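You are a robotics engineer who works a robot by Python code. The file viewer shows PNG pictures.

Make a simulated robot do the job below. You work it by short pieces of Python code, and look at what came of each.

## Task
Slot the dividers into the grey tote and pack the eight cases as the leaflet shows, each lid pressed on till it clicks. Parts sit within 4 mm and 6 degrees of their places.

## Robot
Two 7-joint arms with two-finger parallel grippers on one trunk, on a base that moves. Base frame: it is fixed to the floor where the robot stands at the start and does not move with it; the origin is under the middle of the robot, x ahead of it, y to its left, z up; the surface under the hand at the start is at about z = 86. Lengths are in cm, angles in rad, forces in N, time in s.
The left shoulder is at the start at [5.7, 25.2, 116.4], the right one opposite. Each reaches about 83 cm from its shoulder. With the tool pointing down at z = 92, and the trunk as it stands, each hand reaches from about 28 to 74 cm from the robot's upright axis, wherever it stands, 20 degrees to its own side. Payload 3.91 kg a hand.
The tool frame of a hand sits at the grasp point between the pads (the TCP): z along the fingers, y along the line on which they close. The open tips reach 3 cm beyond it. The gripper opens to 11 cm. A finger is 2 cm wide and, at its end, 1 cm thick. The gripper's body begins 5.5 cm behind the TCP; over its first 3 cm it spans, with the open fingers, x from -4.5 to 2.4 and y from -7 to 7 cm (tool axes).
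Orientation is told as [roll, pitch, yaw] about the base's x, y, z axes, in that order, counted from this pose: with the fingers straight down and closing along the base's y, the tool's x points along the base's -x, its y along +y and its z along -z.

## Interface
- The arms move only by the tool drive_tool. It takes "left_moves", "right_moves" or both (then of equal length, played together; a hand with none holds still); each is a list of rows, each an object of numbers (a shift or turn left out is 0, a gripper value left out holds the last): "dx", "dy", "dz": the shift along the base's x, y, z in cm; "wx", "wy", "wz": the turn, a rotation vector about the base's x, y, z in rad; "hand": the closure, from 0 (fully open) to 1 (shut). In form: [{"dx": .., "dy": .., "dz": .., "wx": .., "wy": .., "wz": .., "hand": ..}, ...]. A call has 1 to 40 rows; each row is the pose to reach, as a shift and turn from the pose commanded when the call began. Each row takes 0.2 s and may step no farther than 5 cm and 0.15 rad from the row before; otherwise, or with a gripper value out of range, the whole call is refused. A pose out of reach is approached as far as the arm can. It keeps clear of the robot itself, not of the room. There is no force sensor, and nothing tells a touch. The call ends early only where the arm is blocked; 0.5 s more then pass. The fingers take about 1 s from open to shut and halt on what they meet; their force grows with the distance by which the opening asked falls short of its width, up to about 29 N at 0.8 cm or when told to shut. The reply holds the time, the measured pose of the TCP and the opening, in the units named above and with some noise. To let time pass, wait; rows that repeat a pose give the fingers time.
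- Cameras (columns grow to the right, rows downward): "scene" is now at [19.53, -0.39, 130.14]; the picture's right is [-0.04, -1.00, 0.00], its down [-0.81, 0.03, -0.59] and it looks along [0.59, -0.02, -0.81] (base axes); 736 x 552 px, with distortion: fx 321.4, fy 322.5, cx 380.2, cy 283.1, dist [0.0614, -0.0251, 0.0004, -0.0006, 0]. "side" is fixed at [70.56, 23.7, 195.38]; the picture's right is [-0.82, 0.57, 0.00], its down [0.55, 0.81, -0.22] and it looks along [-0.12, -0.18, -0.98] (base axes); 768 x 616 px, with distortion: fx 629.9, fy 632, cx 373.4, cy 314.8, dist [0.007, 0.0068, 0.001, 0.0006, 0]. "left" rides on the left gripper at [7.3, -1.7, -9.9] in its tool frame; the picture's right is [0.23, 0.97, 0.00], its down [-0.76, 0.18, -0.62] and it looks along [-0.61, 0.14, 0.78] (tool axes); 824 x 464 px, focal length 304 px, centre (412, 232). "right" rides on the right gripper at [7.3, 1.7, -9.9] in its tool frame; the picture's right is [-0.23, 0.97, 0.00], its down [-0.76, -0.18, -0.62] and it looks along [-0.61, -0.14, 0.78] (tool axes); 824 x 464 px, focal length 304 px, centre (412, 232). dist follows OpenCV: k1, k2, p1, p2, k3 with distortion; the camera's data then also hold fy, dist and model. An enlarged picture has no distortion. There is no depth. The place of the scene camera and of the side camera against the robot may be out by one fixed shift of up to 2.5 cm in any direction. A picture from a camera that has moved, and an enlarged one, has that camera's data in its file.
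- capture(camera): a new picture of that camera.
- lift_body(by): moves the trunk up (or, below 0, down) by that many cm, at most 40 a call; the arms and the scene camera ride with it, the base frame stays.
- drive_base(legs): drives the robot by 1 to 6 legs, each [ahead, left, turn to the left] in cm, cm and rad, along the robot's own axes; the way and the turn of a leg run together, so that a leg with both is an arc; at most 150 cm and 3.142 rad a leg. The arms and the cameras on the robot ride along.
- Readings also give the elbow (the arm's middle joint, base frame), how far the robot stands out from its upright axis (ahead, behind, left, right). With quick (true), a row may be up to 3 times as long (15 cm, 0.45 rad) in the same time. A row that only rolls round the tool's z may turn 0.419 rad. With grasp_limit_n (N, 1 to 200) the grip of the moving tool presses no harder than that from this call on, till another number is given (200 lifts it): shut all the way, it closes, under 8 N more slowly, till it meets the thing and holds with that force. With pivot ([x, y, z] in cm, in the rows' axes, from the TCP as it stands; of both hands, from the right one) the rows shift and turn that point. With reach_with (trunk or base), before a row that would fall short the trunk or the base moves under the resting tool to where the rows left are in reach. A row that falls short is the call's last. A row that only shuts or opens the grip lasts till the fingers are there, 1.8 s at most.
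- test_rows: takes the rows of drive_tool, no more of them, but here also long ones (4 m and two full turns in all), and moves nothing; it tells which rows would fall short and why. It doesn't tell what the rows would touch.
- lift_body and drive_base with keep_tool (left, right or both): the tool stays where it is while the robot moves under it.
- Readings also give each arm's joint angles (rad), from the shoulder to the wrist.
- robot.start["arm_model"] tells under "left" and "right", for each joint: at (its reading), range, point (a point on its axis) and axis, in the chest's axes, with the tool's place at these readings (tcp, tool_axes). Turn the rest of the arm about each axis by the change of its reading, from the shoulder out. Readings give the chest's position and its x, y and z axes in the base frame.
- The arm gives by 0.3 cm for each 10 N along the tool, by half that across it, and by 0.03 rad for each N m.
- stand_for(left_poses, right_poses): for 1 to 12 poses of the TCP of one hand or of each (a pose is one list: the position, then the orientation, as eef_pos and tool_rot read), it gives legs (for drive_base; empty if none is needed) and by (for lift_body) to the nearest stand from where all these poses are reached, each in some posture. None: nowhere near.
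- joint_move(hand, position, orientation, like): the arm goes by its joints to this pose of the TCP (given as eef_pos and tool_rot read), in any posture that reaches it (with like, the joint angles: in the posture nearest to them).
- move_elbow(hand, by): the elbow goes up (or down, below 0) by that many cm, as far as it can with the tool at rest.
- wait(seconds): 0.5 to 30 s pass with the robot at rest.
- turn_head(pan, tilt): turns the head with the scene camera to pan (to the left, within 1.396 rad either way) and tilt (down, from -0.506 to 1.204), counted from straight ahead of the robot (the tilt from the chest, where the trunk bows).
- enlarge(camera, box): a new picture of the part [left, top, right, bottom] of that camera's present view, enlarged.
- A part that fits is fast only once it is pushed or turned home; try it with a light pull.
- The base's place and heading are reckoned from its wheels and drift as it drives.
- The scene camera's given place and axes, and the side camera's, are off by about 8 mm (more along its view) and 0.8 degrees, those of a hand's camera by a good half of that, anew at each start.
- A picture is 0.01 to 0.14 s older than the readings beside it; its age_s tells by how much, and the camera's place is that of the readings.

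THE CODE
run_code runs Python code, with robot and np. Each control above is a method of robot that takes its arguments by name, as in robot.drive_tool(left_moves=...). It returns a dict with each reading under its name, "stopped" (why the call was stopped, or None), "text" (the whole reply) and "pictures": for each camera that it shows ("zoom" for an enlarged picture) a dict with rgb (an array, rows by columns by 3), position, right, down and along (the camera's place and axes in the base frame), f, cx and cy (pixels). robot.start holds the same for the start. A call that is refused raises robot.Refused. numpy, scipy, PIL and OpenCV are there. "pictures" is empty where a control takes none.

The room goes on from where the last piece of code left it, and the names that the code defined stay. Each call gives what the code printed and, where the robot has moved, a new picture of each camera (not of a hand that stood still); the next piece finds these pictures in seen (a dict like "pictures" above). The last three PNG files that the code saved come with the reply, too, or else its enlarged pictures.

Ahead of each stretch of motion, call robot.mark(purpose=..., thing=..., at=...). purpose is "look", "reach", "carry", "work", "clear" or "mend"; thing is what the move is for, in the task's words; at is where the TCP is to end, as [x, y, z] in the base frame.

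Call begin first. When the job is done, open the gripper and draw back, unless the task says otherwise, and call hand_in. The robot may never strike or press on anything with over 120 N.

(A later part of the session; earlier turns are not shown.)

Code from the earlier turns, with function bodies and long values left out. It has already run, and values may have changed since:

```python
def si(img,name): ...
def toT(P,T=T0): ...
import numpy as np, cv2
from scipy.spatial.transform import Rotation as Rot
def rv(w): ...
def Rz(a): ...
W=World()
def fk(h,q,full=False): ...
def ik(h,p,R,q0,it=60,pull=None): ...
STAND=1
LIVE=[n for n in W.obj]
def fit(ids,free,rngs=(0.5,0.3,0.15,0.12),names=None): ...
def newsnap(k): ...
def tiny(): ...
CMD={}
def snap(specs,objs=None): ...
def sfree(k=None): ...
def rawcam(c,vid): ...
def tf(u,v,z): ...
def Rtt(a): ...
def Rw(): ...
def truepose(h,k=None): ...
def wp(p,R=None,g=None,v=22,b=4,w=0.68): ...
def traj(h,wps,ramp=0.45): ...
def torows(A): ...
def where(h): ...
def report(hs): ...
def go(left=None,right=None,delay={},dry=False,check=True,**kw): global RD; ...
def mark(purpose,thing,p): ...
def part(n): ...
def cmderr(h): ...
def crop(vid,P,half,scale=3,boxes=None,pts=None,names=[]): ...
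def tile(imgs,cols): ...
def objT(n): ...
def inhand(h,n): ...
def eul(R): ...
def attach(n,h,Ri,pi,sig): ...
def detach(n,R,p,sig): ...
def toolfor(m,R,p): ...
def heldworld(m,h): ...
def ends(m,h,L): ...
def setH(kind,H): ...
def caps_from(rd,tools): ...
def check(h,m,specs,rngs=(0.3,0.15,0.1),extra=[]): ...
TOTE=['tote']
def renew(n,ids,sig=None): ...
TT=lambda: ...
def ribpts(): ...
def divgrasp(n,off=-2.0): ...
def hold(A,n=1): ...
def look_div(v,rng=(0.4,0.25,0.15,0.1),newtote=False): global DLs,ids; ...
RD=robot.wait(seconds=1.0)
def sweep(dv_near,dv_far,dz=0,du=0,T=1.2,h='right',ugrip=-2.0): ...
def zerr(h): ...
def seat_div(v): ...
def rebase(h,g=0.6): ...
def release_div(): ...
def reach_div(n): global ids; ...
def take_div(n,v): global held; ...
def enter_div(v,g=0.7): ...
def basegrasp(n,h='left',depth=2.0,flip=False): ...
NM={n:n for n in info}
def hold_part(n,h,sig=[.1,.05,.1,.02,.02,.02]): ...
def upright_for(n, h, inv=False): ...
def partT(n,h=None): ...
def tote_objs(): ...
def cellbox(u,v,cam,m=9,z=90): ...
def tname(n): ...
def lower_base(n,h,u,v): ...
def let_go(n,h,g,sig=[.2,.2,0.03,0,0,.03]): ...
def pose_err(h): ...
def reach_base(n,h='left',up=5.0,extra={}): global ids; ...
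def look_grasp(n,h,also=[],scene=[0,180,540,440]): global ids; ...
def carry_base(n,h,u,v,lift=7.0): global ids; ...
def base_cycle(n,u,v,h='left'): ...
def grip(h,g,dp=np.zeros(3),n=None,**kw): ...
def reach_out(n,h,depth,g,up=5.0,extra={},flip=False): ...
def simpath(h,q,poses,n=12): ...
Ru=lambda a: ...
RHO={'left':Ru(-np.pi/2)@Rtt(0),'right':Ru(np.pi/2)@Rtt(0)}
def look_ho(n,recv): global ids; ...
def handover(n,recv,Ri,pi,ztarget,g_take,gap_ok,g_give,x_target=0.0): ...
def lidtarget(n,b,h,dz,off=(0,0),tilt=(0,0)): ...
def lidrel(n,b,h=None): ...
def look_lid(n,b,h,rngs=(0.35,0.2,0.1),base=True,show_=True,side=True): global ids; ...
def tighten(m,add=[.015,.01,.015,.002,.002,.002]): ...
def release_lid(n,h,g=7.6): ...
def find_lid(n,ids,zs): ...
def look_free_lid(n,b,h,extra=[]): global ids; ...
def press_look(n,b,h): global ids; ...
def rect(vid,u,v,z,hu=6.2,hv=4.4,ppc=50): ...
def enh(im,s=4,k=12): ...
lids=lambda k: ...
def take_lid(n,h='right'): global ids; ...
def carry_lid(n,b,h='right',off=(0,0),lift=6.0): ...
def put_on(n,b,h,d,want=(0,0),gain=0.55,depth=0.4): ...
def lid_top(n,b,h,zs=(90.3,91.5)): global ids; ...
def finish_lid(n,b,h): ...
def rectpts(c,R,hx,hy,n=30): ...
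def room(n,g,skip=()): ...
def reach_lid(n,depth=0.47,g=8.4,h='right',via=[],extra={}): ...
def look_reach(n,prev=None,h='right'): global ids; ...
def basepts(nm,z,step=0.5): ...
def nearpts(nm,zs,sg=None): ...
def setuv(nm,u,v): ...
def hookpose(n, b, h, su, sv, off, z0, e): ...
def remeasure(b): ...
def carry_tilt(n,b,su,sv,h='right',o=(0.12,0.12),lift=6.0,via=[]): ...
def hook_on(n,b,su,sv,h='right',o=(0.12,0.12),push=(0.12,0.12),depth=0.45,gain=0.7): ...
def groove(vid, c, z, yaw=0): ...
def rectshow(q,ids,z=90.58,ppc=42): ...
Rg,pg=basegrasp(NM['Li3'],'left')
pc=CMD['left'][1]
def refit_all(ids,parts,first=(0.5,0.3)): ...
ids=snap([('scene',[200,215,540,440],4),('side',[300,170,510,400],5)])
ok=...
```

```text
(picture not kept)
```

```python
pc=CMD['left'][1]; pw=tf(5,25,112); mark('clear',tname('Li3'),pw)
go(left=[wp(pc+[0,0,6.5],v=10,b=2),wp(pw,RHO['left'],8.3)])
n,b='Ri1','Lo1'
pi=look_reach(n)
for q in ('Lo1','Li3'): remeasure(q)
Rt=Rtt(0); pt=tf(-5.8,12.07,94.9); pc=CMD['right'][1]
go(right=[wp(pc+[0,0,6]),wp(pt+[0,0,4],rv(Rw()@[0.055,0.035,0])@Rt),wp(pt),wp(pt-[0,0,2.4],Rt)],dry=True)
```

```text
left at [  5.007  24.86  112.03 ] err [ 0.007 -0.14   0.03 ] mrad [-5.2 -0.   0.2] gap 8.31 q [1.094, 1.157, -0.583, 1.836, 2.763, -1.1, 0.23] elb [-23.  55. 106.]
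t 311.0 stopped None chest [14.82, 13.24, 117.24]
{'scene97': (0.24, 0.0, 2037), 'right97': (0.3, 0.02, 519), 'side97': (0.23, 0.0, 1815)}
right true-cmd [-0.023  0.022  0.036] [ 1.  -3.3  2.8]
tote moved [ 0.001  0.001 -0.   ]
Ri1 in hand [ 0.003 -0.     1.575] [-0.003 -0.017  2.566]
{'scene97': (0.24, 0.0, 2037), 'right97': (0.3, 0.02, 519), 'side97': (0.23, 0.0, 1815)}
Lo1 (array([-5.838, 12.064, 87.499]), array([-0. ,  0. , -1.9]))
{'scene97': (0.23, 0.01, 2038), 'right97': (0.3, 0.02, 519), 'side97': (0.22, 0.0, 1815)}
Li3 (array([-5.767,  4.034, 87.5  ]), array([-0. ,  0. , -1.8]))
13 rows every row is in reach
at 311 s; pictures: scene, left, side, none.png
```

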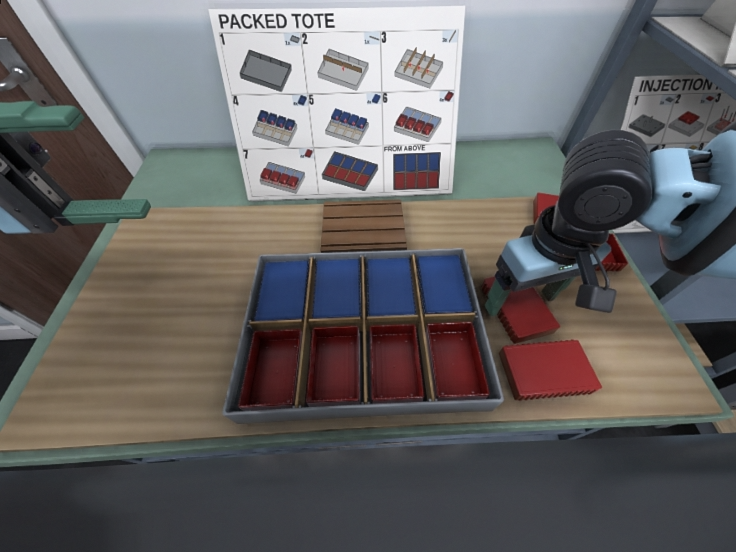

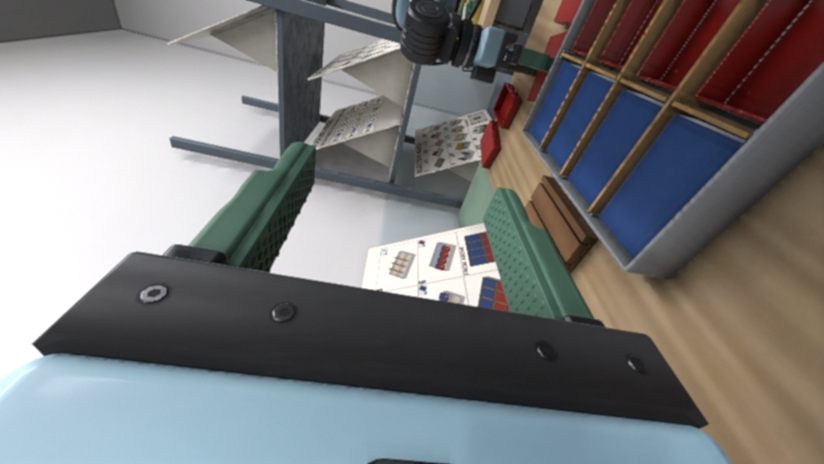

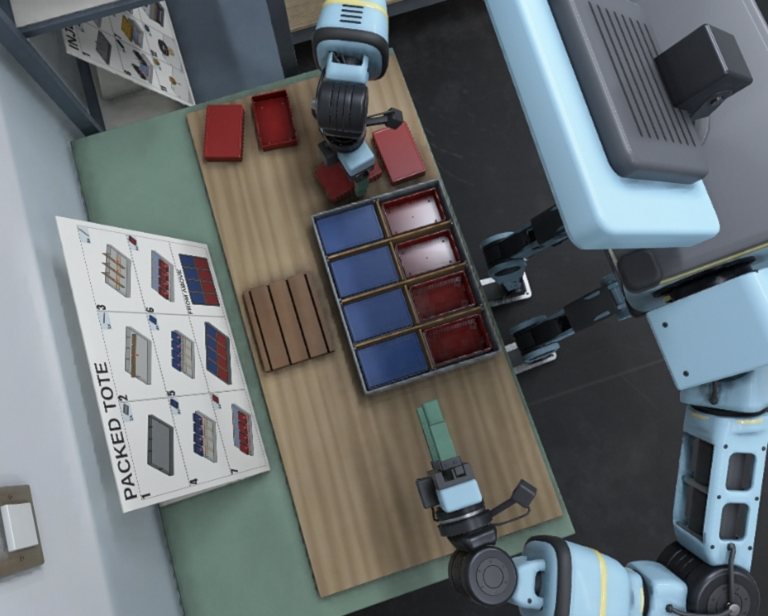

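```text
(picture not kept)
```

```python
pi=take_lid(n)
d,a=carry_tilt(n,b,1,-1,lift=6.5)
```

```text
right at [  2.805 -23.689  91.87 ] err [-0.185 -0.083  0.093] mrad [ 0.2 -5.1  2.7] gap 6.92 q [1.817, 0.953, -1.541, 2.087, 1.424, -1.52, 0.906] elb [-12. -50. 113.]
t 312.3 stopped None chest [14.82, 13.24, 117.24]
{'right98': (0.34, 0.05, 361), 'scene98': (0.18, 0.0, 565)}
right true-cmd [-0.041  0.047  0.083] [ 1.7 -4.2  2.4]
in hand [ 0.007 -0.007  1.575] [-0.007  0.012  2.601]
right at [-5.538 11.65  96.3  ] err [ 0.039 -0.018 -0.011] mrad [-3.6 -1.4  5.1] gap 6.92 q [1.932, -0.054, -1.546, 1.74, 1.529, -1.546, 1.796] elb [ -1. -20. 114.]
t 315.9 stopped None chest [14.89, 13.24, 117.2]
{'scene99': (0.22, 0.01, 956), 'right99': (0.27, 0.02, 570), 'side99': (0.45, 0.04, 199)}
right true-cmd [ 0.04  -0.036 -0.026] [-4.7  0.2  3.6]
in hand [ 0.005  0.007  2.573  0.005 -0.005  1.572]
base (array([-5.838, 12.064, 87.499]), array([-0. ,  0. , -1.9])) lid rel (array([ 0.152, -0.168,  1.252]), array([52.2, 33.4,  2.7]))
at 316 s; pictures: scene, right, side, none.png, a.png
```

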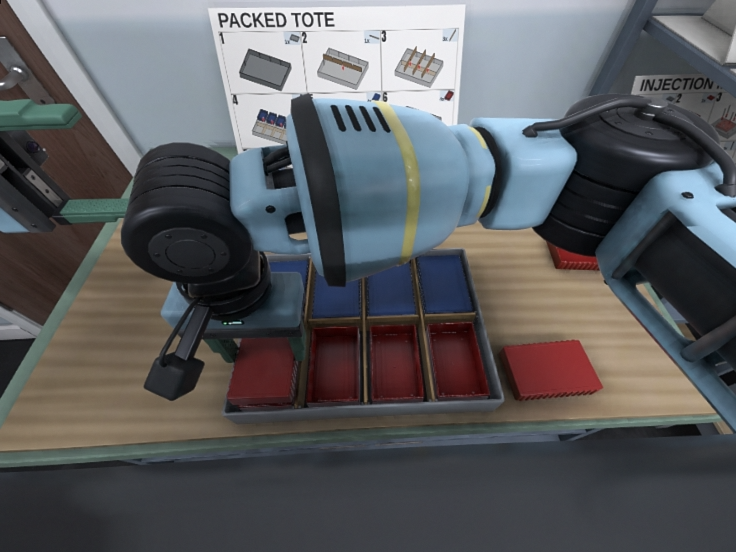

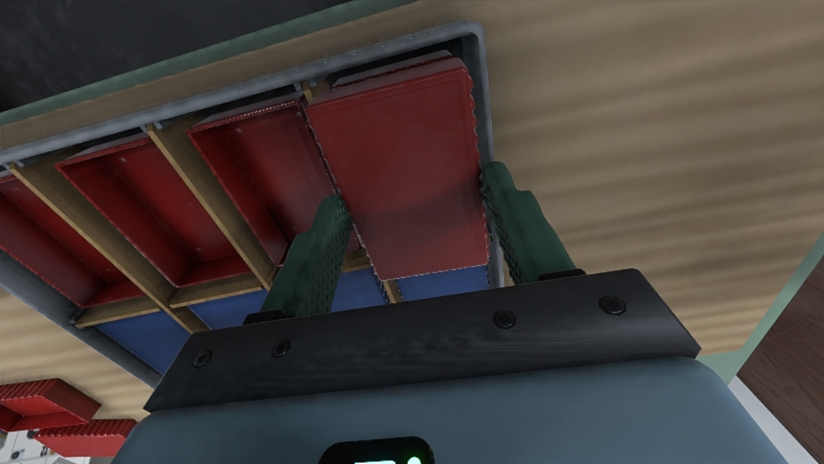

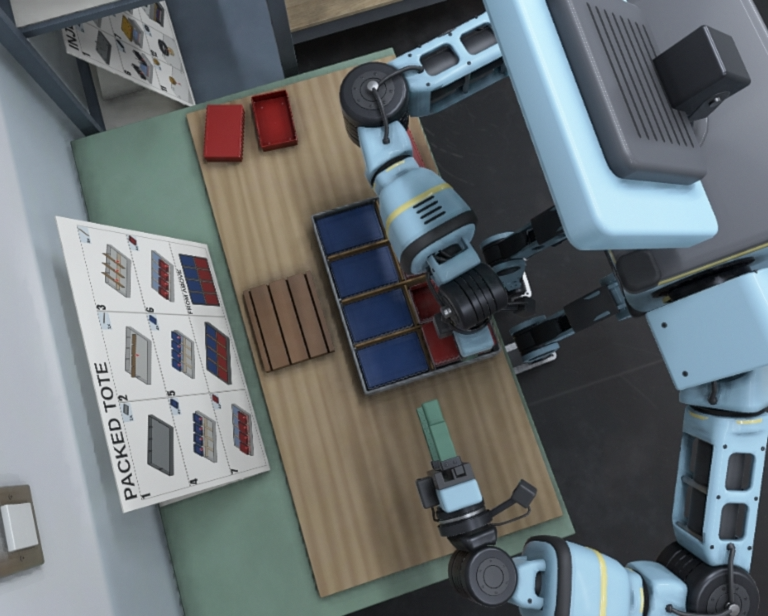

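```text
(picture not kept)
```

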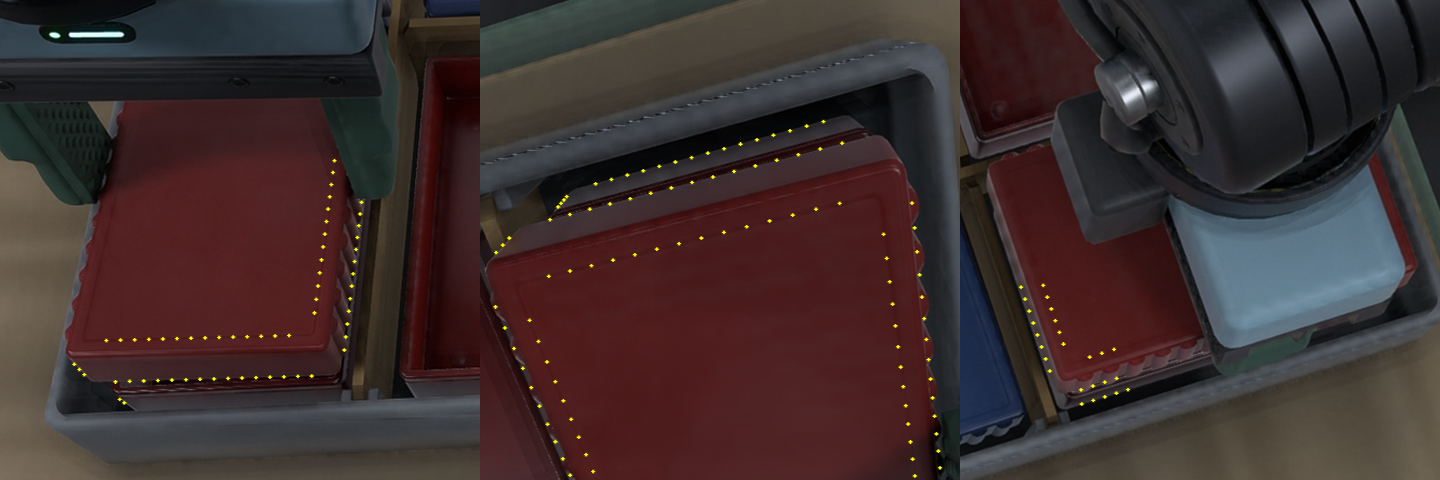

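```python
d,a,ok=hook_on(n,b,1,-1,o=(0.11,0.09),depth=0.42,push=(0.11,0.11),gain=0.8); print(ok)
if ok: print(finish_lid(n,b,'right'))
```

```text
right at [-5.954 12.1   94.71 ] err [ 0.034 -0.084  0.066] mrad [-2.6  0.8 -1. ] gap 6.92 q [1.927, -0.105, -1.59, 1.709, 1.501, -1.567, 1.82] elb [ -1. -18. 114.]
t 318.4 stopped None chest [14.89, 13.24, 117.2]
{'scene100': (0.22, 0.02, 897), 'right100': (0.3, 0.03, 513)}
right true-cmd [ 0.055 -0.011  0.021] [-3.5  2.6 -2.5]
in hand [-0.001  0.007  2.572  0.005 -0.005  1.572]
base (array([-5.838, 12.064, 87.499]), array([-0. ,  0. , -1.9])) lid rel (array([-0.094,  0.111, -0.377]), array([-3.7,  2.6, -2.4]))
True
right at [-5.967 12.107 94.71 ] err [-0.017 -0.069  0.056] mrad [-0.2 -1.   0.8] gap 7.66 q [1.927, -0.105, -1.59, 1.709, 1.501, -1.567, 1.82] elb [ -1. -18. 114.]
t 319.2 stopped None chest [14.89, 13.24, 117.2]
{'scene101': (0.23, 0.03, 843), 'right101': (0.26, 0.05, 403)}
{'scene101': (0.24, 0.02, 890), 'right101': (0.31, 0.03, 584)}
Ri1 top [-5.895 12.184 90.87 ] [ 3.5 41.3 -3.9] tip z 91.666 give 0.01
right at [-6.094 12.079 93.55 ] err [-0.199 -0.105  0.98 ] mrad [ 4.8 -4.   0.8] gap 0.0 q [1.904, -0.103, -1.606, 1.707, 1.475, -1.552, 1.819] elb [ -1. -18. 113.]
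t 322.8 stopped None chest [14.78, 13.26, 117.06]
{'scene102': (0.23, 0.02, 742), 'right102': (0.18, 0.01, 259)}
{'scene102': (0.23, 0.02, 786), 'right102': (0.25, 0.0, 362)}
Ri1 top [-5.96  12.205 90.529] [12.  31.5 -1.9] tip z 90.543 give 0.97
True
at 323 s; pictures: scene, right, side, a.png, none.png
```

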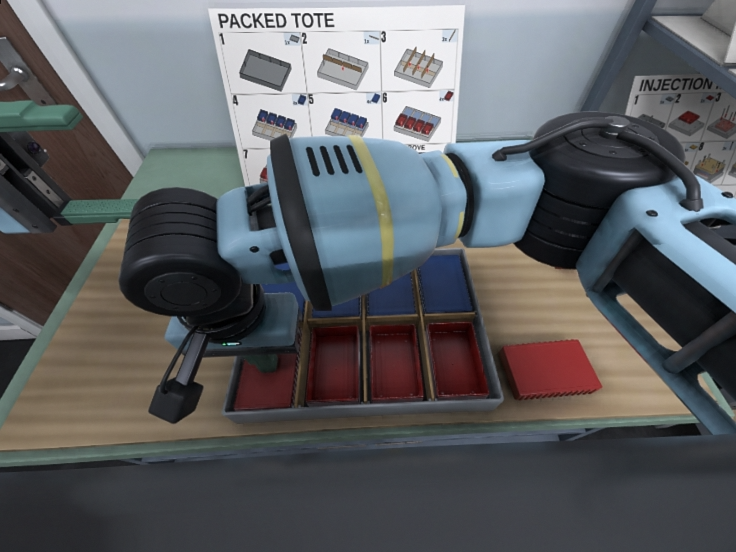

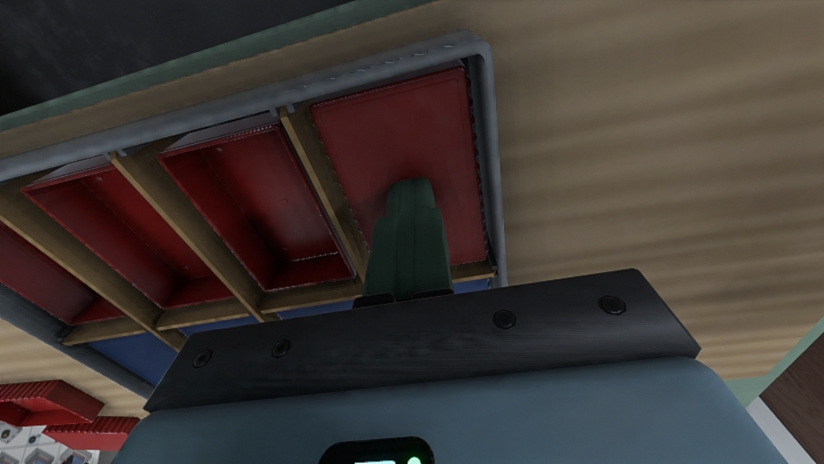

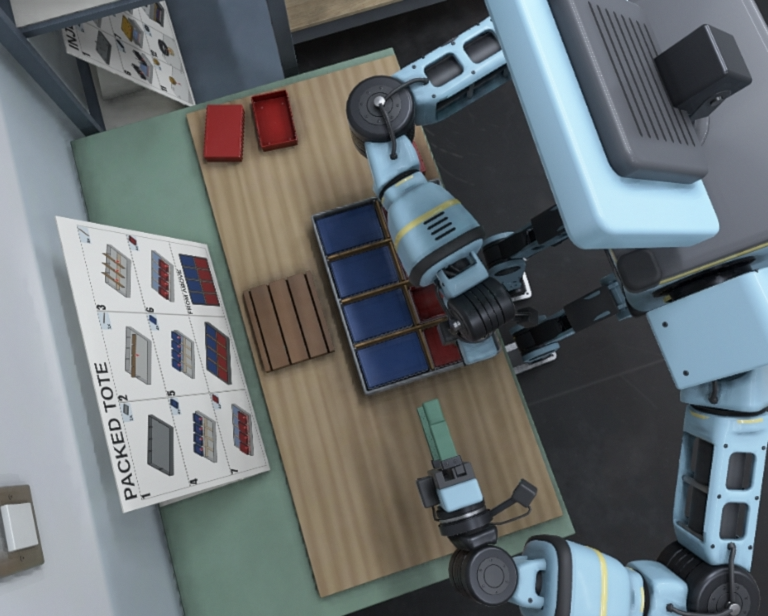

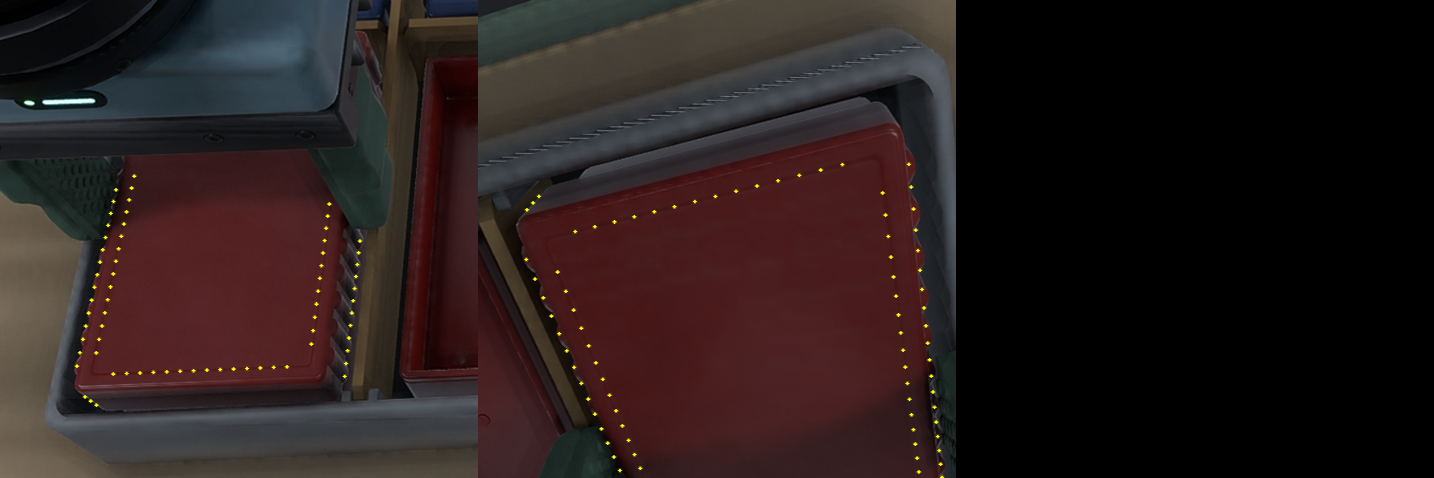

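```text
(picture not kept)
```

```python
n,b='Ri0','Lo0'
print(room(n,8.4)); Rg,pg=basegrasp(NM[n],'right',0.45); print(toT(pg,TT()),Rot.from_matrix(Rg@Rtt(0).T).as_rotvec())
assert abs(Rot.from_matrix(Rg@Rtt(0).T).as_rotvec()[2])<2.0
reach_lid(n,0.45); pi=look_reach(n,'Ri1'); remeasure(b)
```

```text
{}
[ -7.154 -24.53   91.743] [0.    0.    1.627]
right at [ -7.223 -24.602  91.66 ] err [-0.068 -0.072 -0.083] mrad [ 2.1 -0.9  5.1] gap 8.37 q [1.855, 1.126, -1.642, 2.452, 1.379, -1.489, -0.291] elb [-17. -54. 114.]
t 327.4 stopped None chest [14.89, 13.44, 117.13]
{'scene103': (0.28, 0.0, 1931), 'right103': (0.15, 0.02, 300), 'side103': (0.23, 0.01, 1757)}
right true-cmd [ 0.002  0.023 -0.122] [ 1.  -0.6  3.9]
tote moved [ 0.002 -0.001  0.   ]
Ri1 on (array([-5.903, 12.202, 90.509]), array([16.9, 13.6,  0. ]))
Ri0 in hand [-0.001 -0.001 -1.568] [ 0.026 -0.022  2.428]
{'scene103': (0.28, 0.0, 1931), 'right103': (0.15, 0.02, 300), 'side103': (0.24, 0.01, 1757)}
Lo0 (array([ -5.82 , -12.065,  87.5  ]), array([-0. ,  0. , -0.4]))
at 327 s; pictures: scene, right, side, none.png
```

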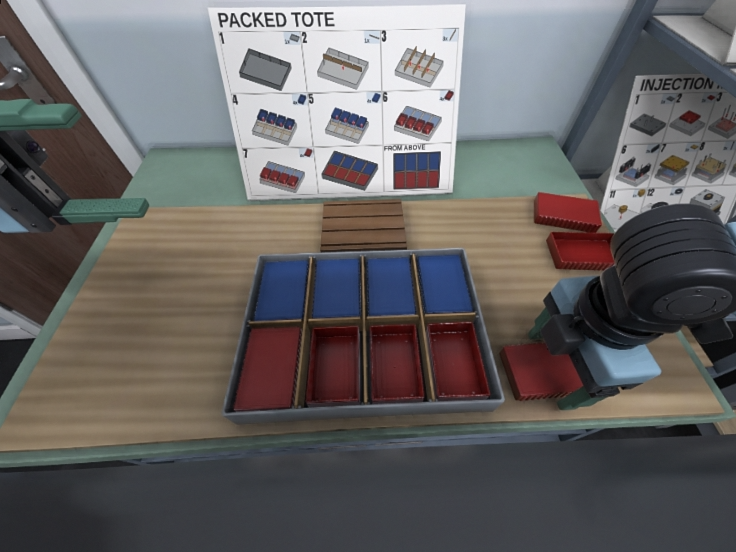

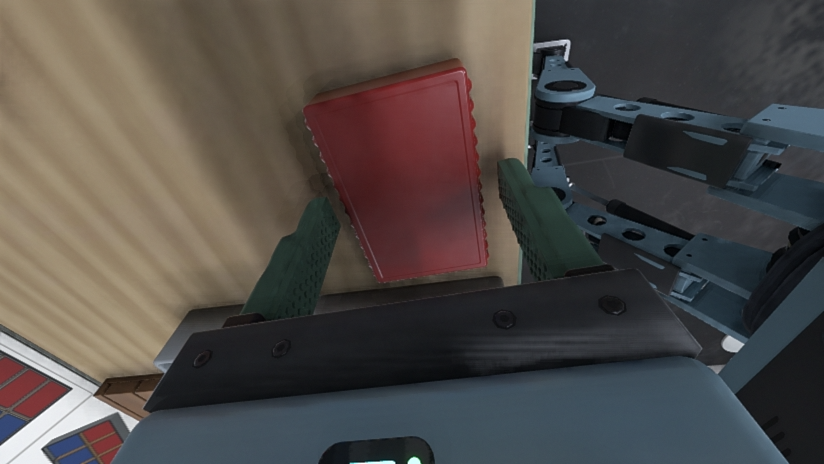

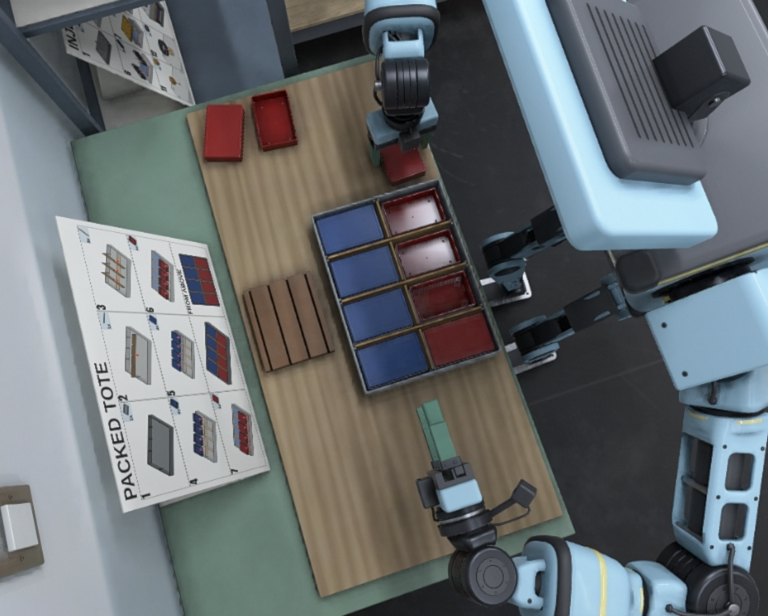

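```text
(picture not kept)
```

```python
b='Li2'; remeasure(b)
pi=take_lid(n)
d,a=carry_tilt(n,b,1,1,o=(0.11,0.11),lift=6.8)
```

```text
{'scene103': (0.28, 0.0, 1931), 'right103': (0.15, 0.02, 300), 'side103': (0.24, 0.01, 1757)}
Li2 (array([-5.834, -3.961, 87.5  ]), array([-0. ,  0. , -1.2]))
right at [ -7.244 -24.601  91.67 ] err [-0.078 -0.075 -0.067] mrad [ 2.1 -0.9  5.1] gap 6.91 q [1.855, 1.126, -1.642, 2.452, 1.379, -1.489, -0.291] elb [-17. -54. 114.]
t 328.4 stopped None chest [14.89, 13.44, 117.13]
{'right104': (0.2, 0.01, 262), 'scene104': (0.19, 0.0, 442)}
right true-cmd [-0.007  0.014 -0.121] [ 1.1 -0.8  4.2]
in hand [-0.001 -0.003 -1.568] [0.031 0.04  2.425]
right at [-5.56  -3.723 96.2  ] err [-0.025 -0.127  0.066] mrad [ 2.6 -2.3  2.3] gap 6.91 q [2.007, 0.344, -1.627, 2.114, 1.6, -1.566, 1.772] elb [ -2. -33. 117.]
t 332.8 stopped None chest [14.83, 13.33, 117.21]
{'scene105': (0.25, 0.02, 618), 'right105': (0.36, 0.04, 735), 'side105': (0.19, 0.01, 365)}
right true-cmd [-0.033  0.027  0.031] [ 3.4 -1.9  1.7]
in hand [ 0.058  0.009  2.382 -0.002 -0.001 -1.571]
base (array([-5.834, -3.961, 87.5  ]), array([-0. ,  0. , -1.2])) lid rel (array([0.058, 0.16 , 1.324]), array([-52.7,  34.2,   0.7]))
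at 333 s; pictures: scene, right, side, none.png, a.png
```

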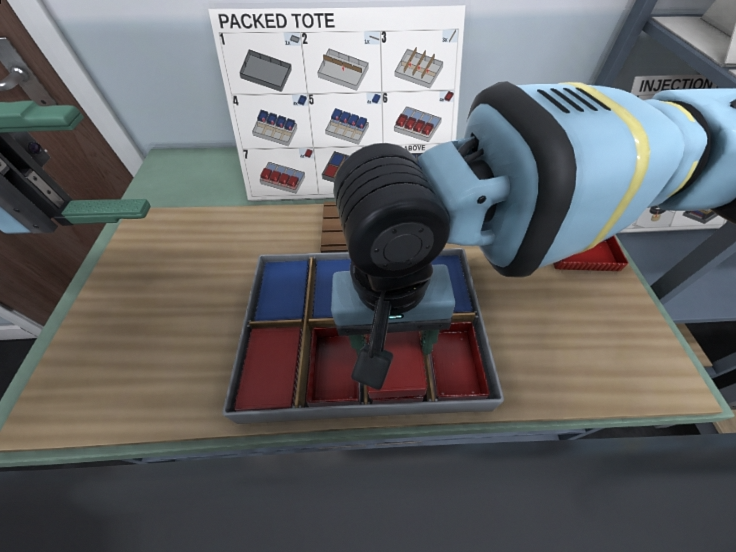

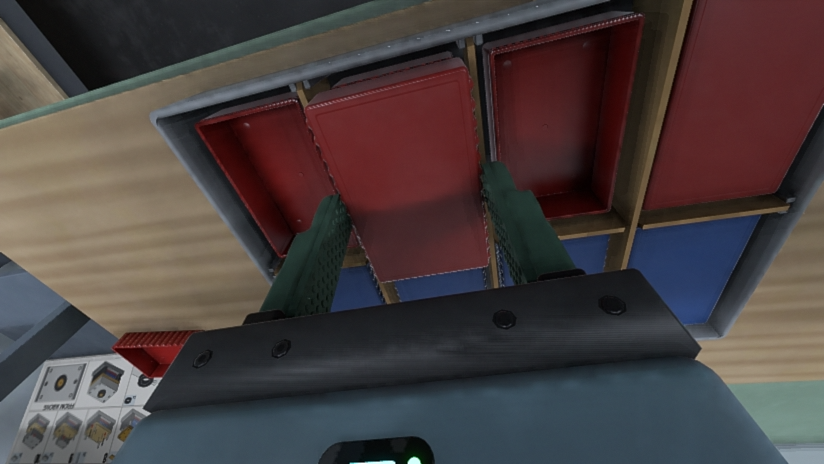

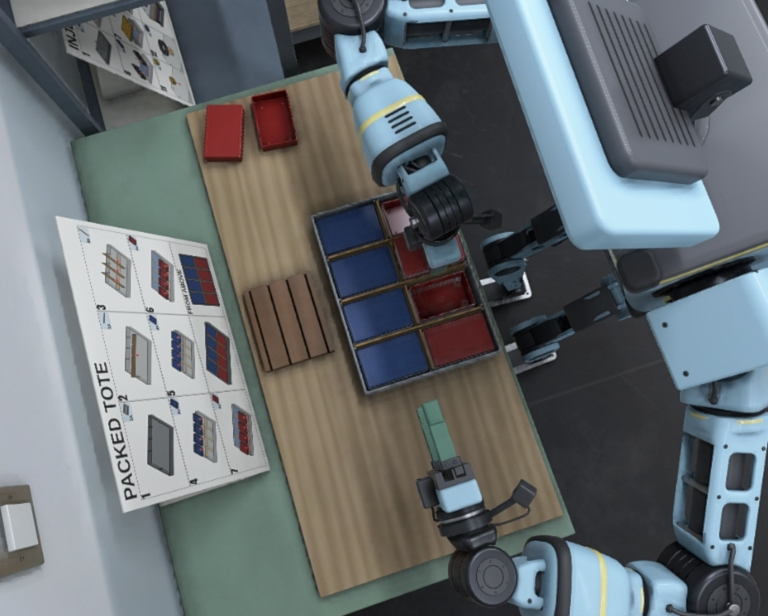

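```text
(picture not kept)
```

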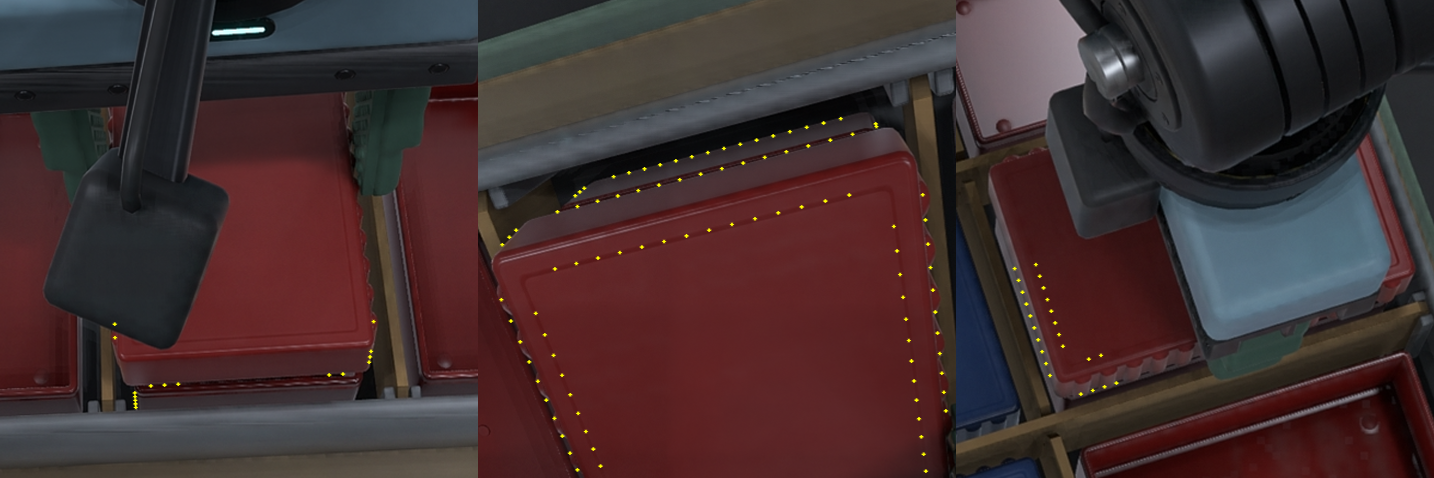

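```python
d,a,ok=hook_on(n,b,1,1,o=(0.11,0.10),depth=0.42,push=(0.11,0.11),gain=0.8); print(ok)
if ok: print(finish_lid(n,b,'right'))
```

```text
right at [-6.028 -4.113 94.57 ] err [-0.165 -0.014  0.163] mrad [ 1.5 -1.2  1.3] gap 6.91 q [1.972, 0.387, -1.649, 2.176, 1.504, -1.513, 1.798] elb [ -2. -35. 116.]
t 335.3 stopped None chest [14.82, 13.33, 117.21]
{'scene106': (0.3, 0.04, 732), 'right106': (0.34, 0.06, 635)}
right true-cmd [-0.101  0.034  0.083] [ 0.4 -1.3 -1.2]
in hand [ 0.037  0.013  2.372  0.002  0.    -1.57 ]
base (array([-5.834, -3.961, 87.5  ]), array([-0. ,  0. , -1.2])) lid rel (array([-0.15 , -0.095, -0.351]), array([-1.3, -5. , -2.1]))
True
right at [-6.038 -4.116 94.57 ] err [-0.103 -0.041  0.109] mrad [ 1.1 -0.3  2.1] gap 7.64 q [1.972, 0.387, -1.649, 2.176, 1.504, -1.513, 1.798] elb [ -2. -35. 116.]
t 336.3 stopped None chest [14.82, 13.33, 117.21]
{'scene107': (0.29, 0.03, 705), 'right107': (0.3, 0.04, 525)}
{'scene107': (0.26, 0.02, 712), 'right107': (0.3, 0.02, 702)}
Ri0 top [-5.989 -4.062 91.05 ] [ 7.7 -8.6 -9.5] tip z 91.489 give 0.03
right at [-6.055 -4.058 93.63 ] err [-0.067  0.004  1.06 ] mrad [ 4.1 -4.3  0.1] gap 0.01 q [1.962, 0.384, -1.674, 2.171, 1.478, -1.492, 1.798] elb [ -2. -34. 115.]
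t 339.7 stopped None chest [14.64, 13.37, 117.2]
{'scene108': (0.29, 0.03, 709), 'right108': (0.25, 0.03, 422)}
{'scene108': (0.25, 0.01, 727), 'right108': (0.25, 0.01, 526)}
Ri0 top [-5.963 -4.009 90.635] [ -0.3   9.4 -12.9] tip z 90.578 give 1.01
True
at 340 s; pictures: scene, right, side, a.png, none.png
```

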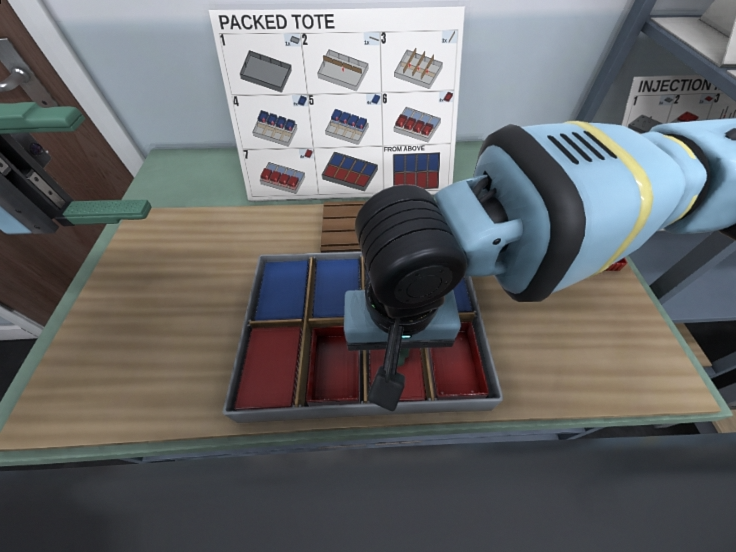

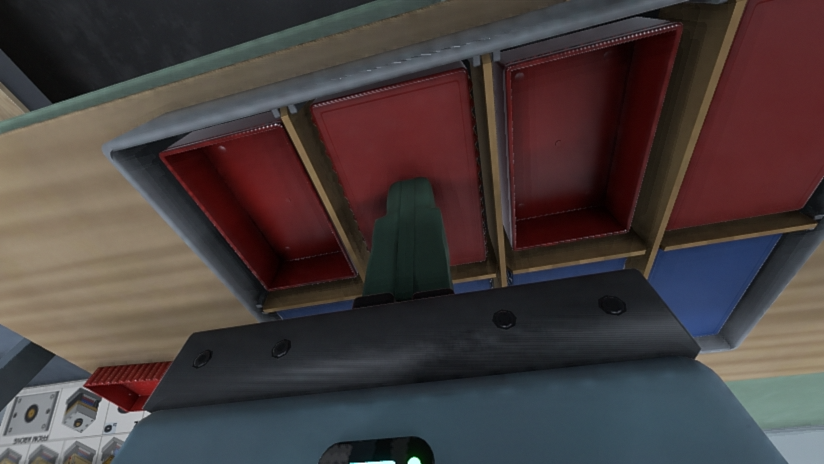

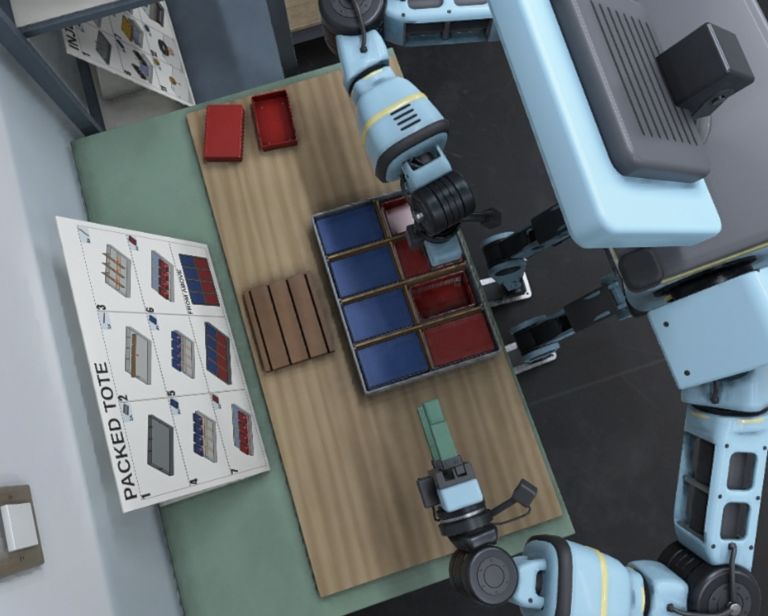

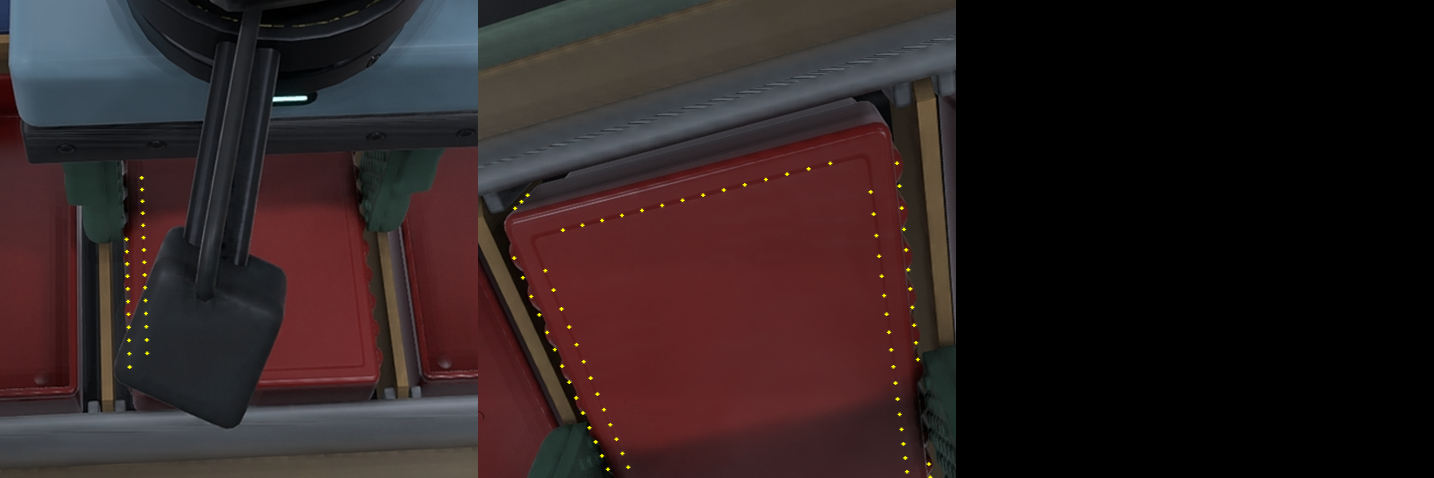

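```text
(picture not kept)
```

```python
st=W.P['s_%d'%STAND]; Rs=Rz(st[2])
def w2b(p,R): return Rs.T@(np.array(p)-[st[0],st[1],0]),Rs.T@R
def b2T(P): return toT(Rs@P+[st[0],st[1],0],TT())
def clear(q):
    P,R,pts,axs=fk('right',q,True); E,Wr=b2T(pts[3]),b2T(pts[5]); S=b2T(pts[1])
    def dq(X): return np.hypot(max(4-X[0],0),max(X[1]+49.5,0))
    fa=min(dq(E+(Wr-E)*s)-(7 if 0.35<s<0.85 else 6) for s in np.linspace(0,1,21))
    cam=dq(b2T(P+R@[7.3,1.7,-9.9]))-2.6
    return round(fa,1),round(cam,1),E.round(0)
def swivel(q,dz):
    P,R,pts,axs=fk('right',q,True); z=pts[3][2]+dz; q=np.array(q,float)
    for _ in range(200):
        P2,R2,pts,axs=fk('right',q,True); J=np.r_[np.cross(axs,P2-pts).T,30*axs.T]; nv=np.linalg.svd(J)[2][-1]
        g=(fk('right',q+1e-3*nv,True)[2][3][2]-pts[3][2])/1e-3; e=z-pts[3][2]
        if abs(e)<0.05 or abs(g)<1: break
        q,_=ik('right',P,R,q+nv*np.clip(e/g,-0.05,0.05),it=3)
    return q
q0=np.array(RD['right_joint angles'])
for nm,dep in (('Ro2',1.4),('Ro3',0.45)):
  for fl in (False,True):
    Rg,pg=basegrasp(NM[nm],'right',dep,fl); print(nm,fl,toT(pg,TT()),Rot.from_matrix(Rg@Rtt(0).T).as_rotvec()[2].round(2))
    pv=tf(-5.9,-4,99)
    for dz in (0,6,10,14):
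        q=simpath('right',q0,[w2b(pv,Rtt(0))])[0]; q=swivel(q,dz) if dz else q
        q1=simpath('right',q,[w2b(pg+[0,0,5],Rg)])[0]; q2=simpath('right',q1,[w2b(pg,Rg)])[0]
        print('  raise at start',dz,clear(q1),clear(q2),q2.round(2))
    for dz in (6,10,14):
        q=simpath('right',q0,[w2b(pv,Rtt(0)),w2b(pg+Rw()@[-2,10,7],Rg)])[0]; c0=clear(q); q=swivel(q,dz)
        q1=simpath('right',q,[w2b(pg+[0,0,5],Rg)])[0]; q2=simpath('right',q1,[w2b(pg,Rg)])[0]
        print('  raise near',dz,c0,clear(q1),clear(q2),q2.round(2))
```

```text
Ro2 False [ 13.125 -37.928  90.853] 1.49
  raise at start 0 (np.float64(-0.8), np.float64(1.8), array([-14., -52., 116.])) (np.float64(-0.7), np.float64(1.8), array([-14., -52., 114.])) [ 1.9   1.01 -1.64  1.57  1.53 -1.43 -0.92]
  raise at start 6 (np.float64(-0.7), np.float64(1.8), array([-14., -52., 119.])) (np.float64(-0.7), np.float64(1.8), array([-14., -51., 117.])) [ 2.08  0.99 -1.89  1.57  1.62 -1.32 -0.93]
  raise at start 10 (np.float64(-0.6), np.float64(1.8), array([-14., -51., 121.])) (np.float64(-0.6), np.float64(1.8), array([-13., -51., 119.])) [ 2.18  0.97 -2.05  1.57  1.69 -1.25 -0.93]
  raise at start 14 (np.float64(-0.4), np.float64(1.8), array([-14., -51., 123.])) (np.float64(-0.4), np.float64(1.8), array([-13., -50., 121.])) [ 2.28  0.93 -2.2   1.57  1.76 -1.18 -0.94]
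  raise near 6 (np.float64(3.7), np.float64(11.8), array([-11., -49., 117.])) (np.float64(-0.6), np.float64(1.8), array([-14., -51., 121.])) (np.float64(-0.6), np.float64(1.8), array([-13., -51., 119.])) [ 2.19  0.97 -2.06  1.57  1.69 -1.25 -0.93]
  raise near 10 (np.float64(3.7), np.float64(11.8), array([-11., -49., 117.])) (np.float64(-0.2), np.float64(1.8), array([-14., -50., 124.])) (np.float64(-0.2), np.float64(1.8), array([-13., -50., 122.])) [ 2.35  0.9  -2.32  1.56  1.82 -1.12 -0.96]
  raise near 14 (np.float64(3.7), np.float64(11.8), array([-11., -49., 117.])) (np.float64(0.5), np.float64(1.8), array([-13., -48., 128.])) (np.float64(0.4), np.float64(1.8), array([-12., -48., 126.])) [ 2.47  0.8  -2.55  1.56  1.97 -1.   -1.01]
Ro2 True [ 13.125 -37.928  90.853] -1.65
  raise at start 0 (np.float64(-0.8), np.float64(16.1), array([-14., -52., 116.])) (np.float64(-0.7), np.float64(16.1), array([-14., -52., 115.])) [ 1.92  1.01 -1.67  1.57  1.54 -1.42  2.22]
  raise at start 6 (np.float64(-0.6), np.float64(16.1), array([-14., -51., 120.])) (np.float64(-0.6), np.float64(16.1), array([-13., -51., 119.])) [ 2.15  0.98 -2.01  1.57  1.67 -1.27  2.21]
  raise at start 10 (np.float64(-0.3), np.float64(16.1), array([-14., -50., 123.])) (np.float64(-0.4), np.float64(16.1), array([-13., -50., 121.])) [ 2.31  0.92 -2.24  1.57  1.78 -1.16  2.19]
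  raise at start 14 (np.float64(0.3), np.float64(16.1), array([-13., -49., 127.])) (np.float64(0.2), np.float64(16.1), array([-12., -48., 125.])) [ 2.45  0.83 -2.49  1.57  1.93 -1.03  2.15]
  raise near 6 (np.float64(3.8), np.float64(26.1), array([-11., -49., 117.])) (np.float64(-0.5), np.float64(16.1), array([-14., -51., 122.])) (np.float64(-0.6), np.float64(16.1), array([-13., -51., 120.])) [ 2.21  0.96 -2.1   1.57  1.71 -1.23  2.21]
  raise near 10 (np.float64(3.8), np.float64(26.1), array([-11., -49., 117.])) (np.float64(-0.1), np.float64(16.1), array([-14., -50., 125.])) (np.float64(-0.1), np.float64(16.1), array([-12., -49., 123.])) [ 2.37  0.88 -2.36  1.57  1.84 -1.11  2.18]
  raise near 14 (np.float64(3.8), np.float64(26.1), array([-11., -49., 117.])) (np.float64(0.5), np.float64(16.1), array([-13., -48., 128.])) (np.float64(0.4), np.float64(16.1), array([-12., -48., 126.])) [ 2.47  0.8  -2.55  1.57  1.97 -1.    2.14]
Ro3 False [ 22.699 -38.233  91.764] 1.27
  raise at start 0 (np.float64(0.0), np.float64(2.2), array([ -7., -45., 116.])) (np.float64(0.2), np.float64(2.2), array([ -7., -45., 114.])) [ 1.91  0.72 -1.61  1.02  1.57 -1.46 -0.96]
  raise at start 6 (np.float64(0.2), np.float64(2.2), array([ -7., -45., 118.])) (np.float64(0.4), np.float64(2.2), array([ -7., -44., 116.])) [ 2.01  0.71 -1.82  1.02  1.71 -1.38 -0.97]
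  raise at start 10 (np.float64(0.4), np.float64(2.2), array([ -7., -44., 120.])) (np.float64(0.6), np.float64(2.2), array([ -7., -44., 118.])) [ 2.07  0.69 -1.95  1.02  1.8  -1.33 -0.98]
  raise at start 14 (np.float64(0.7), np.float64(2.2), array([ -7., -44., 121.])) (np.float64(0.8), np.float64(2.2), array([ -7., -44., 119.])) [ 2.13  0.67 -2.08  1.02  1.9  -1.28 -1.  ]
  raise near 6 (np.float64(4.5), np.float64(12.2), array([ -6., -43., 117.])) (np.float64(0.6), np.float64(2.2), array([ -7., -44., 121.])) (np.float64(0.8), np.float64(2.2), array([ -7., -44., 119.])) [ 2.12  0.67 -2.06  1.02  1.88 -1.29 -0.99]
  raise near 10 (np.float64(4.5), np.float64(12.2), array([ -6., -43., 117.])) (np.float64(1.7), np.float64(2.2), array([ -7., -42., 124.])) (np.float64(1.8), np.float64(2.2), array([ -6., -42., 121.])) [ 2.24  0.6  -2.37  1.02  2.13 -1.16 -1.05]
  raise near 14 (np.float64(4.5), np.float64(12.2), array([ -6., -43., 117.])) (np.float64(2.6), np.float64(2.2), array([ -6., -41., 126.])) (np.float64(2.8), np.float64(2.2), array([ -6., -41., 123.])) [ 2.3   0.54 -2.54  1.02  2.3  -1.1  -1.11]
Ro3 True [ 22.699 -38.233  91.764] -1.87
  raise at start 0 (np.float64(0.0), np.float64(15.1), array([ -7., -45., 117.])) (np.float64(0.2), np.float64(15.1), array([ -7., -45., 114.])) [ 1.92  0.72 -1.64  1.02  1.59 -1.45  2.18]
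  raise at start 6 (np.float64(0.4), np.float64(15.1), array([ -7., -44., 120.])) (np.float64(0.6), np.float64(15.1), array([ -7., -44., 118.])) [ 2.07  0.69 -1.95  1.02  1.8  -1.33  2.16]
  raise at start 10 (np.float64(0.9), np.float64(15.1), array([ -7., -43., 122.])) (np.float64(1.1), np.float64(15.1), array([ -6., -43., 120.])) [ 2.16  0.65 -2.17  1.02  1.96 -1.24  2.13]
  raise at start 14 (np.float64(1.7), np.float64(15.1), array([ -7., -42., 124.])) (np.float64(1.9), np.float64(15.1), array([ -6., -42., 122.])) [ 2.25  0.59 -2.38  1.02  2.14 -1.16  2.09]
  raise near 6 (np.float64(4.6), np.float64(25.1), array([ -6., -43., 118.])) (np.float64(0.7), np.float64(15.1), array([ -7., -44., 121.])) (np.float64(0.9), np.float64(15.1), array([ -7., -43., 119.])) [ 2.14  0.67 -2.1   1.02  1.91 -1.27  2.14]
  raise near 10 (np.float64(4.6), np.float64(25.1), array([ -6., -43., 118.])) (np.float64(1.9), np.float64(15.1), array([ -7., -42., 124.])) (np.float64(2.0), np.float64(15.1), array([ -6., -42., 122.])) [ 2.26  0.59 -2.41  1.02  2.17 -1.15  2.08]
  raise near 14 (np.float64(4.6), np.float64(25.1), array([ -6., -43., 118.])) (np.float64(2.6), np.float64(15.1), array([ -6., -41., 126.])) (np.float64(2.8), np.float64(15.1), array([ -6., -41., 123.])) [ 2.3   0.54 -2.54  1.02  2.3  -1.1   2.03]
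at 340 s; pictures: none, as the robot has not moved
```

```python
for nm,dep in (('Ro2',1.4),('Ro3',0.45)):
    Rg,pg=basegrasp(NM[nm],'right',dep)
    for off in (2.5,3.0):
        p=pg-Rg[:,0]*off
        q1=simpath('right',q0,[w2b(tf(-5.9,-4,99),Rtt(0)),w2b(p+[0,0,5],Rg)])[0]; q2=simpath('right',q1,[w2b(p,Rg)])[0]
        print(nm,off,toT(p,TT()),clear(q1),clear(q2))
ids=snap([('side',[100,0,420,160],3),('left',[150,0,560,240],2)])
fit(ids,sfree(),rngs=(0.3,0.15))
pts=[tf(u,v,z) for u,v in ((4,-49.5),(8.5,-49.5)) for z in np.arange(60,150,5)]
ims=[]
for k in ids:
    v=W.views[k]; im=v['rgb'].copy()
    for P in pts:
        x,y=W.project(v,P); 
        if abs(x)<3000 and abs(y)<3000: cv2.circle(im,(int(x),int(y)),3,(255,255,0) if abs(P[2]-115)>1 else (255,0,0),-1)
    ims.append(cv2.resize(im,None,fx=900/im.shape[1],fy=900/im.shape[1]))
si(ims[0],'a.png'); si(ims[1],'b.png')
```

```text
Ro2 2.5 [ 13.334 -35.436  90.853] (np.float64(0.4), np.float64(4.3), array([-13., -51., 116.])) (np.float64(0.5), np.float64(4.3), array([-13., -51., 114.]))
Ro2 3.0 [ 13.375 -34.938  90.853] (np.float64(0.7), np.float64(4.8), array([-13., -51., 116.])) (np.float64(0.7), np.float64(4.8), array([-13., -51., 114.]))
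Ro3 2.5 [ 23.442 -35.846  91.764] (np.float64(1.7), np.float64(4.6), array([ -6., -43., 116.])) (np.float64(1.9), np.float64(4.6), array([ -6., -43., 114.]))
Ro3 3.0 [ 23.59  -35.368  91.764] (np.float64(2.1), np.float64(5.1), array([ -6., -43., 116.])) (np.float64(2.3), np.float64(5.1), array([ -6., -43., 114.]))
{'side109': (0.15, 0.0, 332), 'left109': (0.3, 0.05, 429)}
at 340 s; pictures: none.png, a.png, b.png
```

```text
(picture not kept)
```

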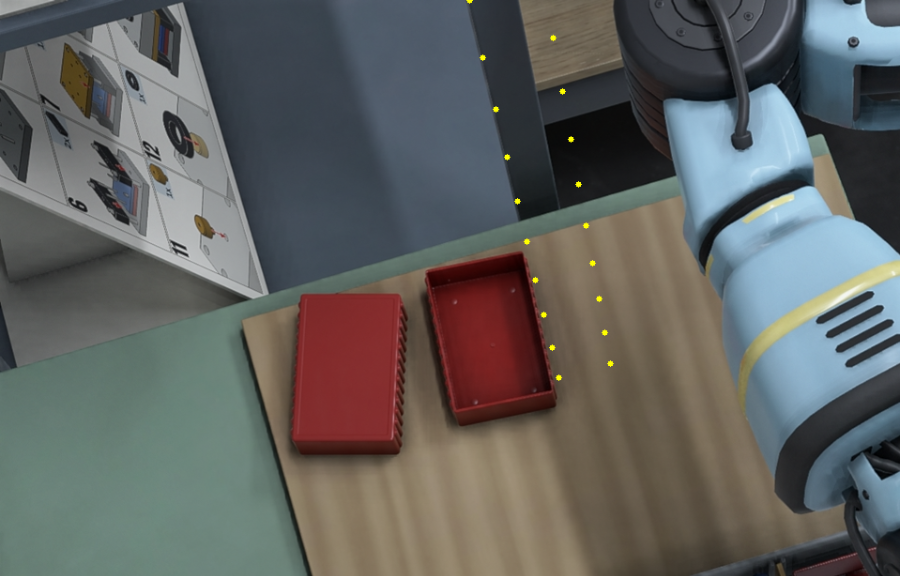

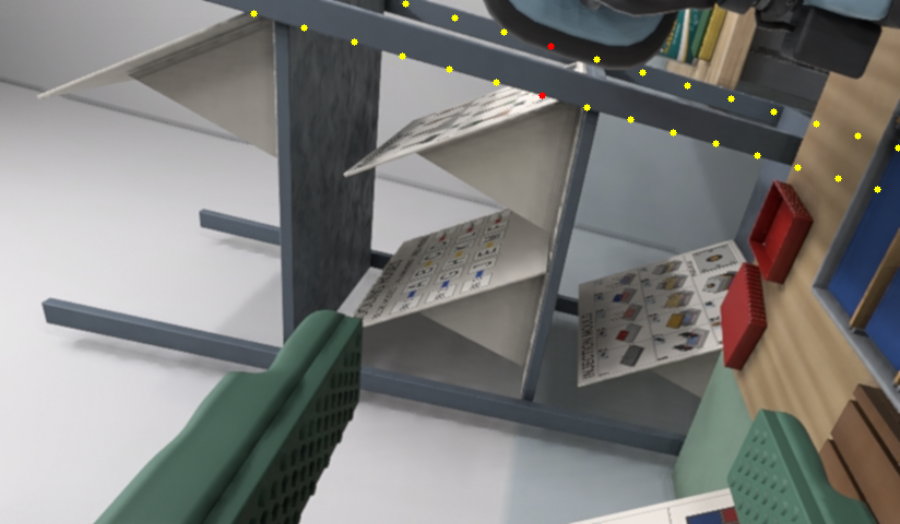

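```python
ids=snap([('scene',[600,150,736,340],4)]); fit(ids,sfree(),rngs=(0.3,0.15))
v=W.views[ids[0]]; im=v['rgb'].copy()
for (u,vv),col in (((5.6,-49.5),(255,255,0)),((8.5,-49.5),(0,255,0)),((5.6,-52.5),(255,0,0))):
    for z in np.arange(70,112,1.5):
        x,y=W.project(v,tf(u,vv,z))
        if abs(x)<3000 and abs(y)<3000: cv2.circle(im,(int(x),int(y)),2,col,-1)
print(im.shape); si(np.clip(im*1.4,0,255),'a.png')
```

```text
{'scene110': (0.05, 0.0, 6)}
(756, 737, 3)
at 340 s; pictures: none.png, a.png
```

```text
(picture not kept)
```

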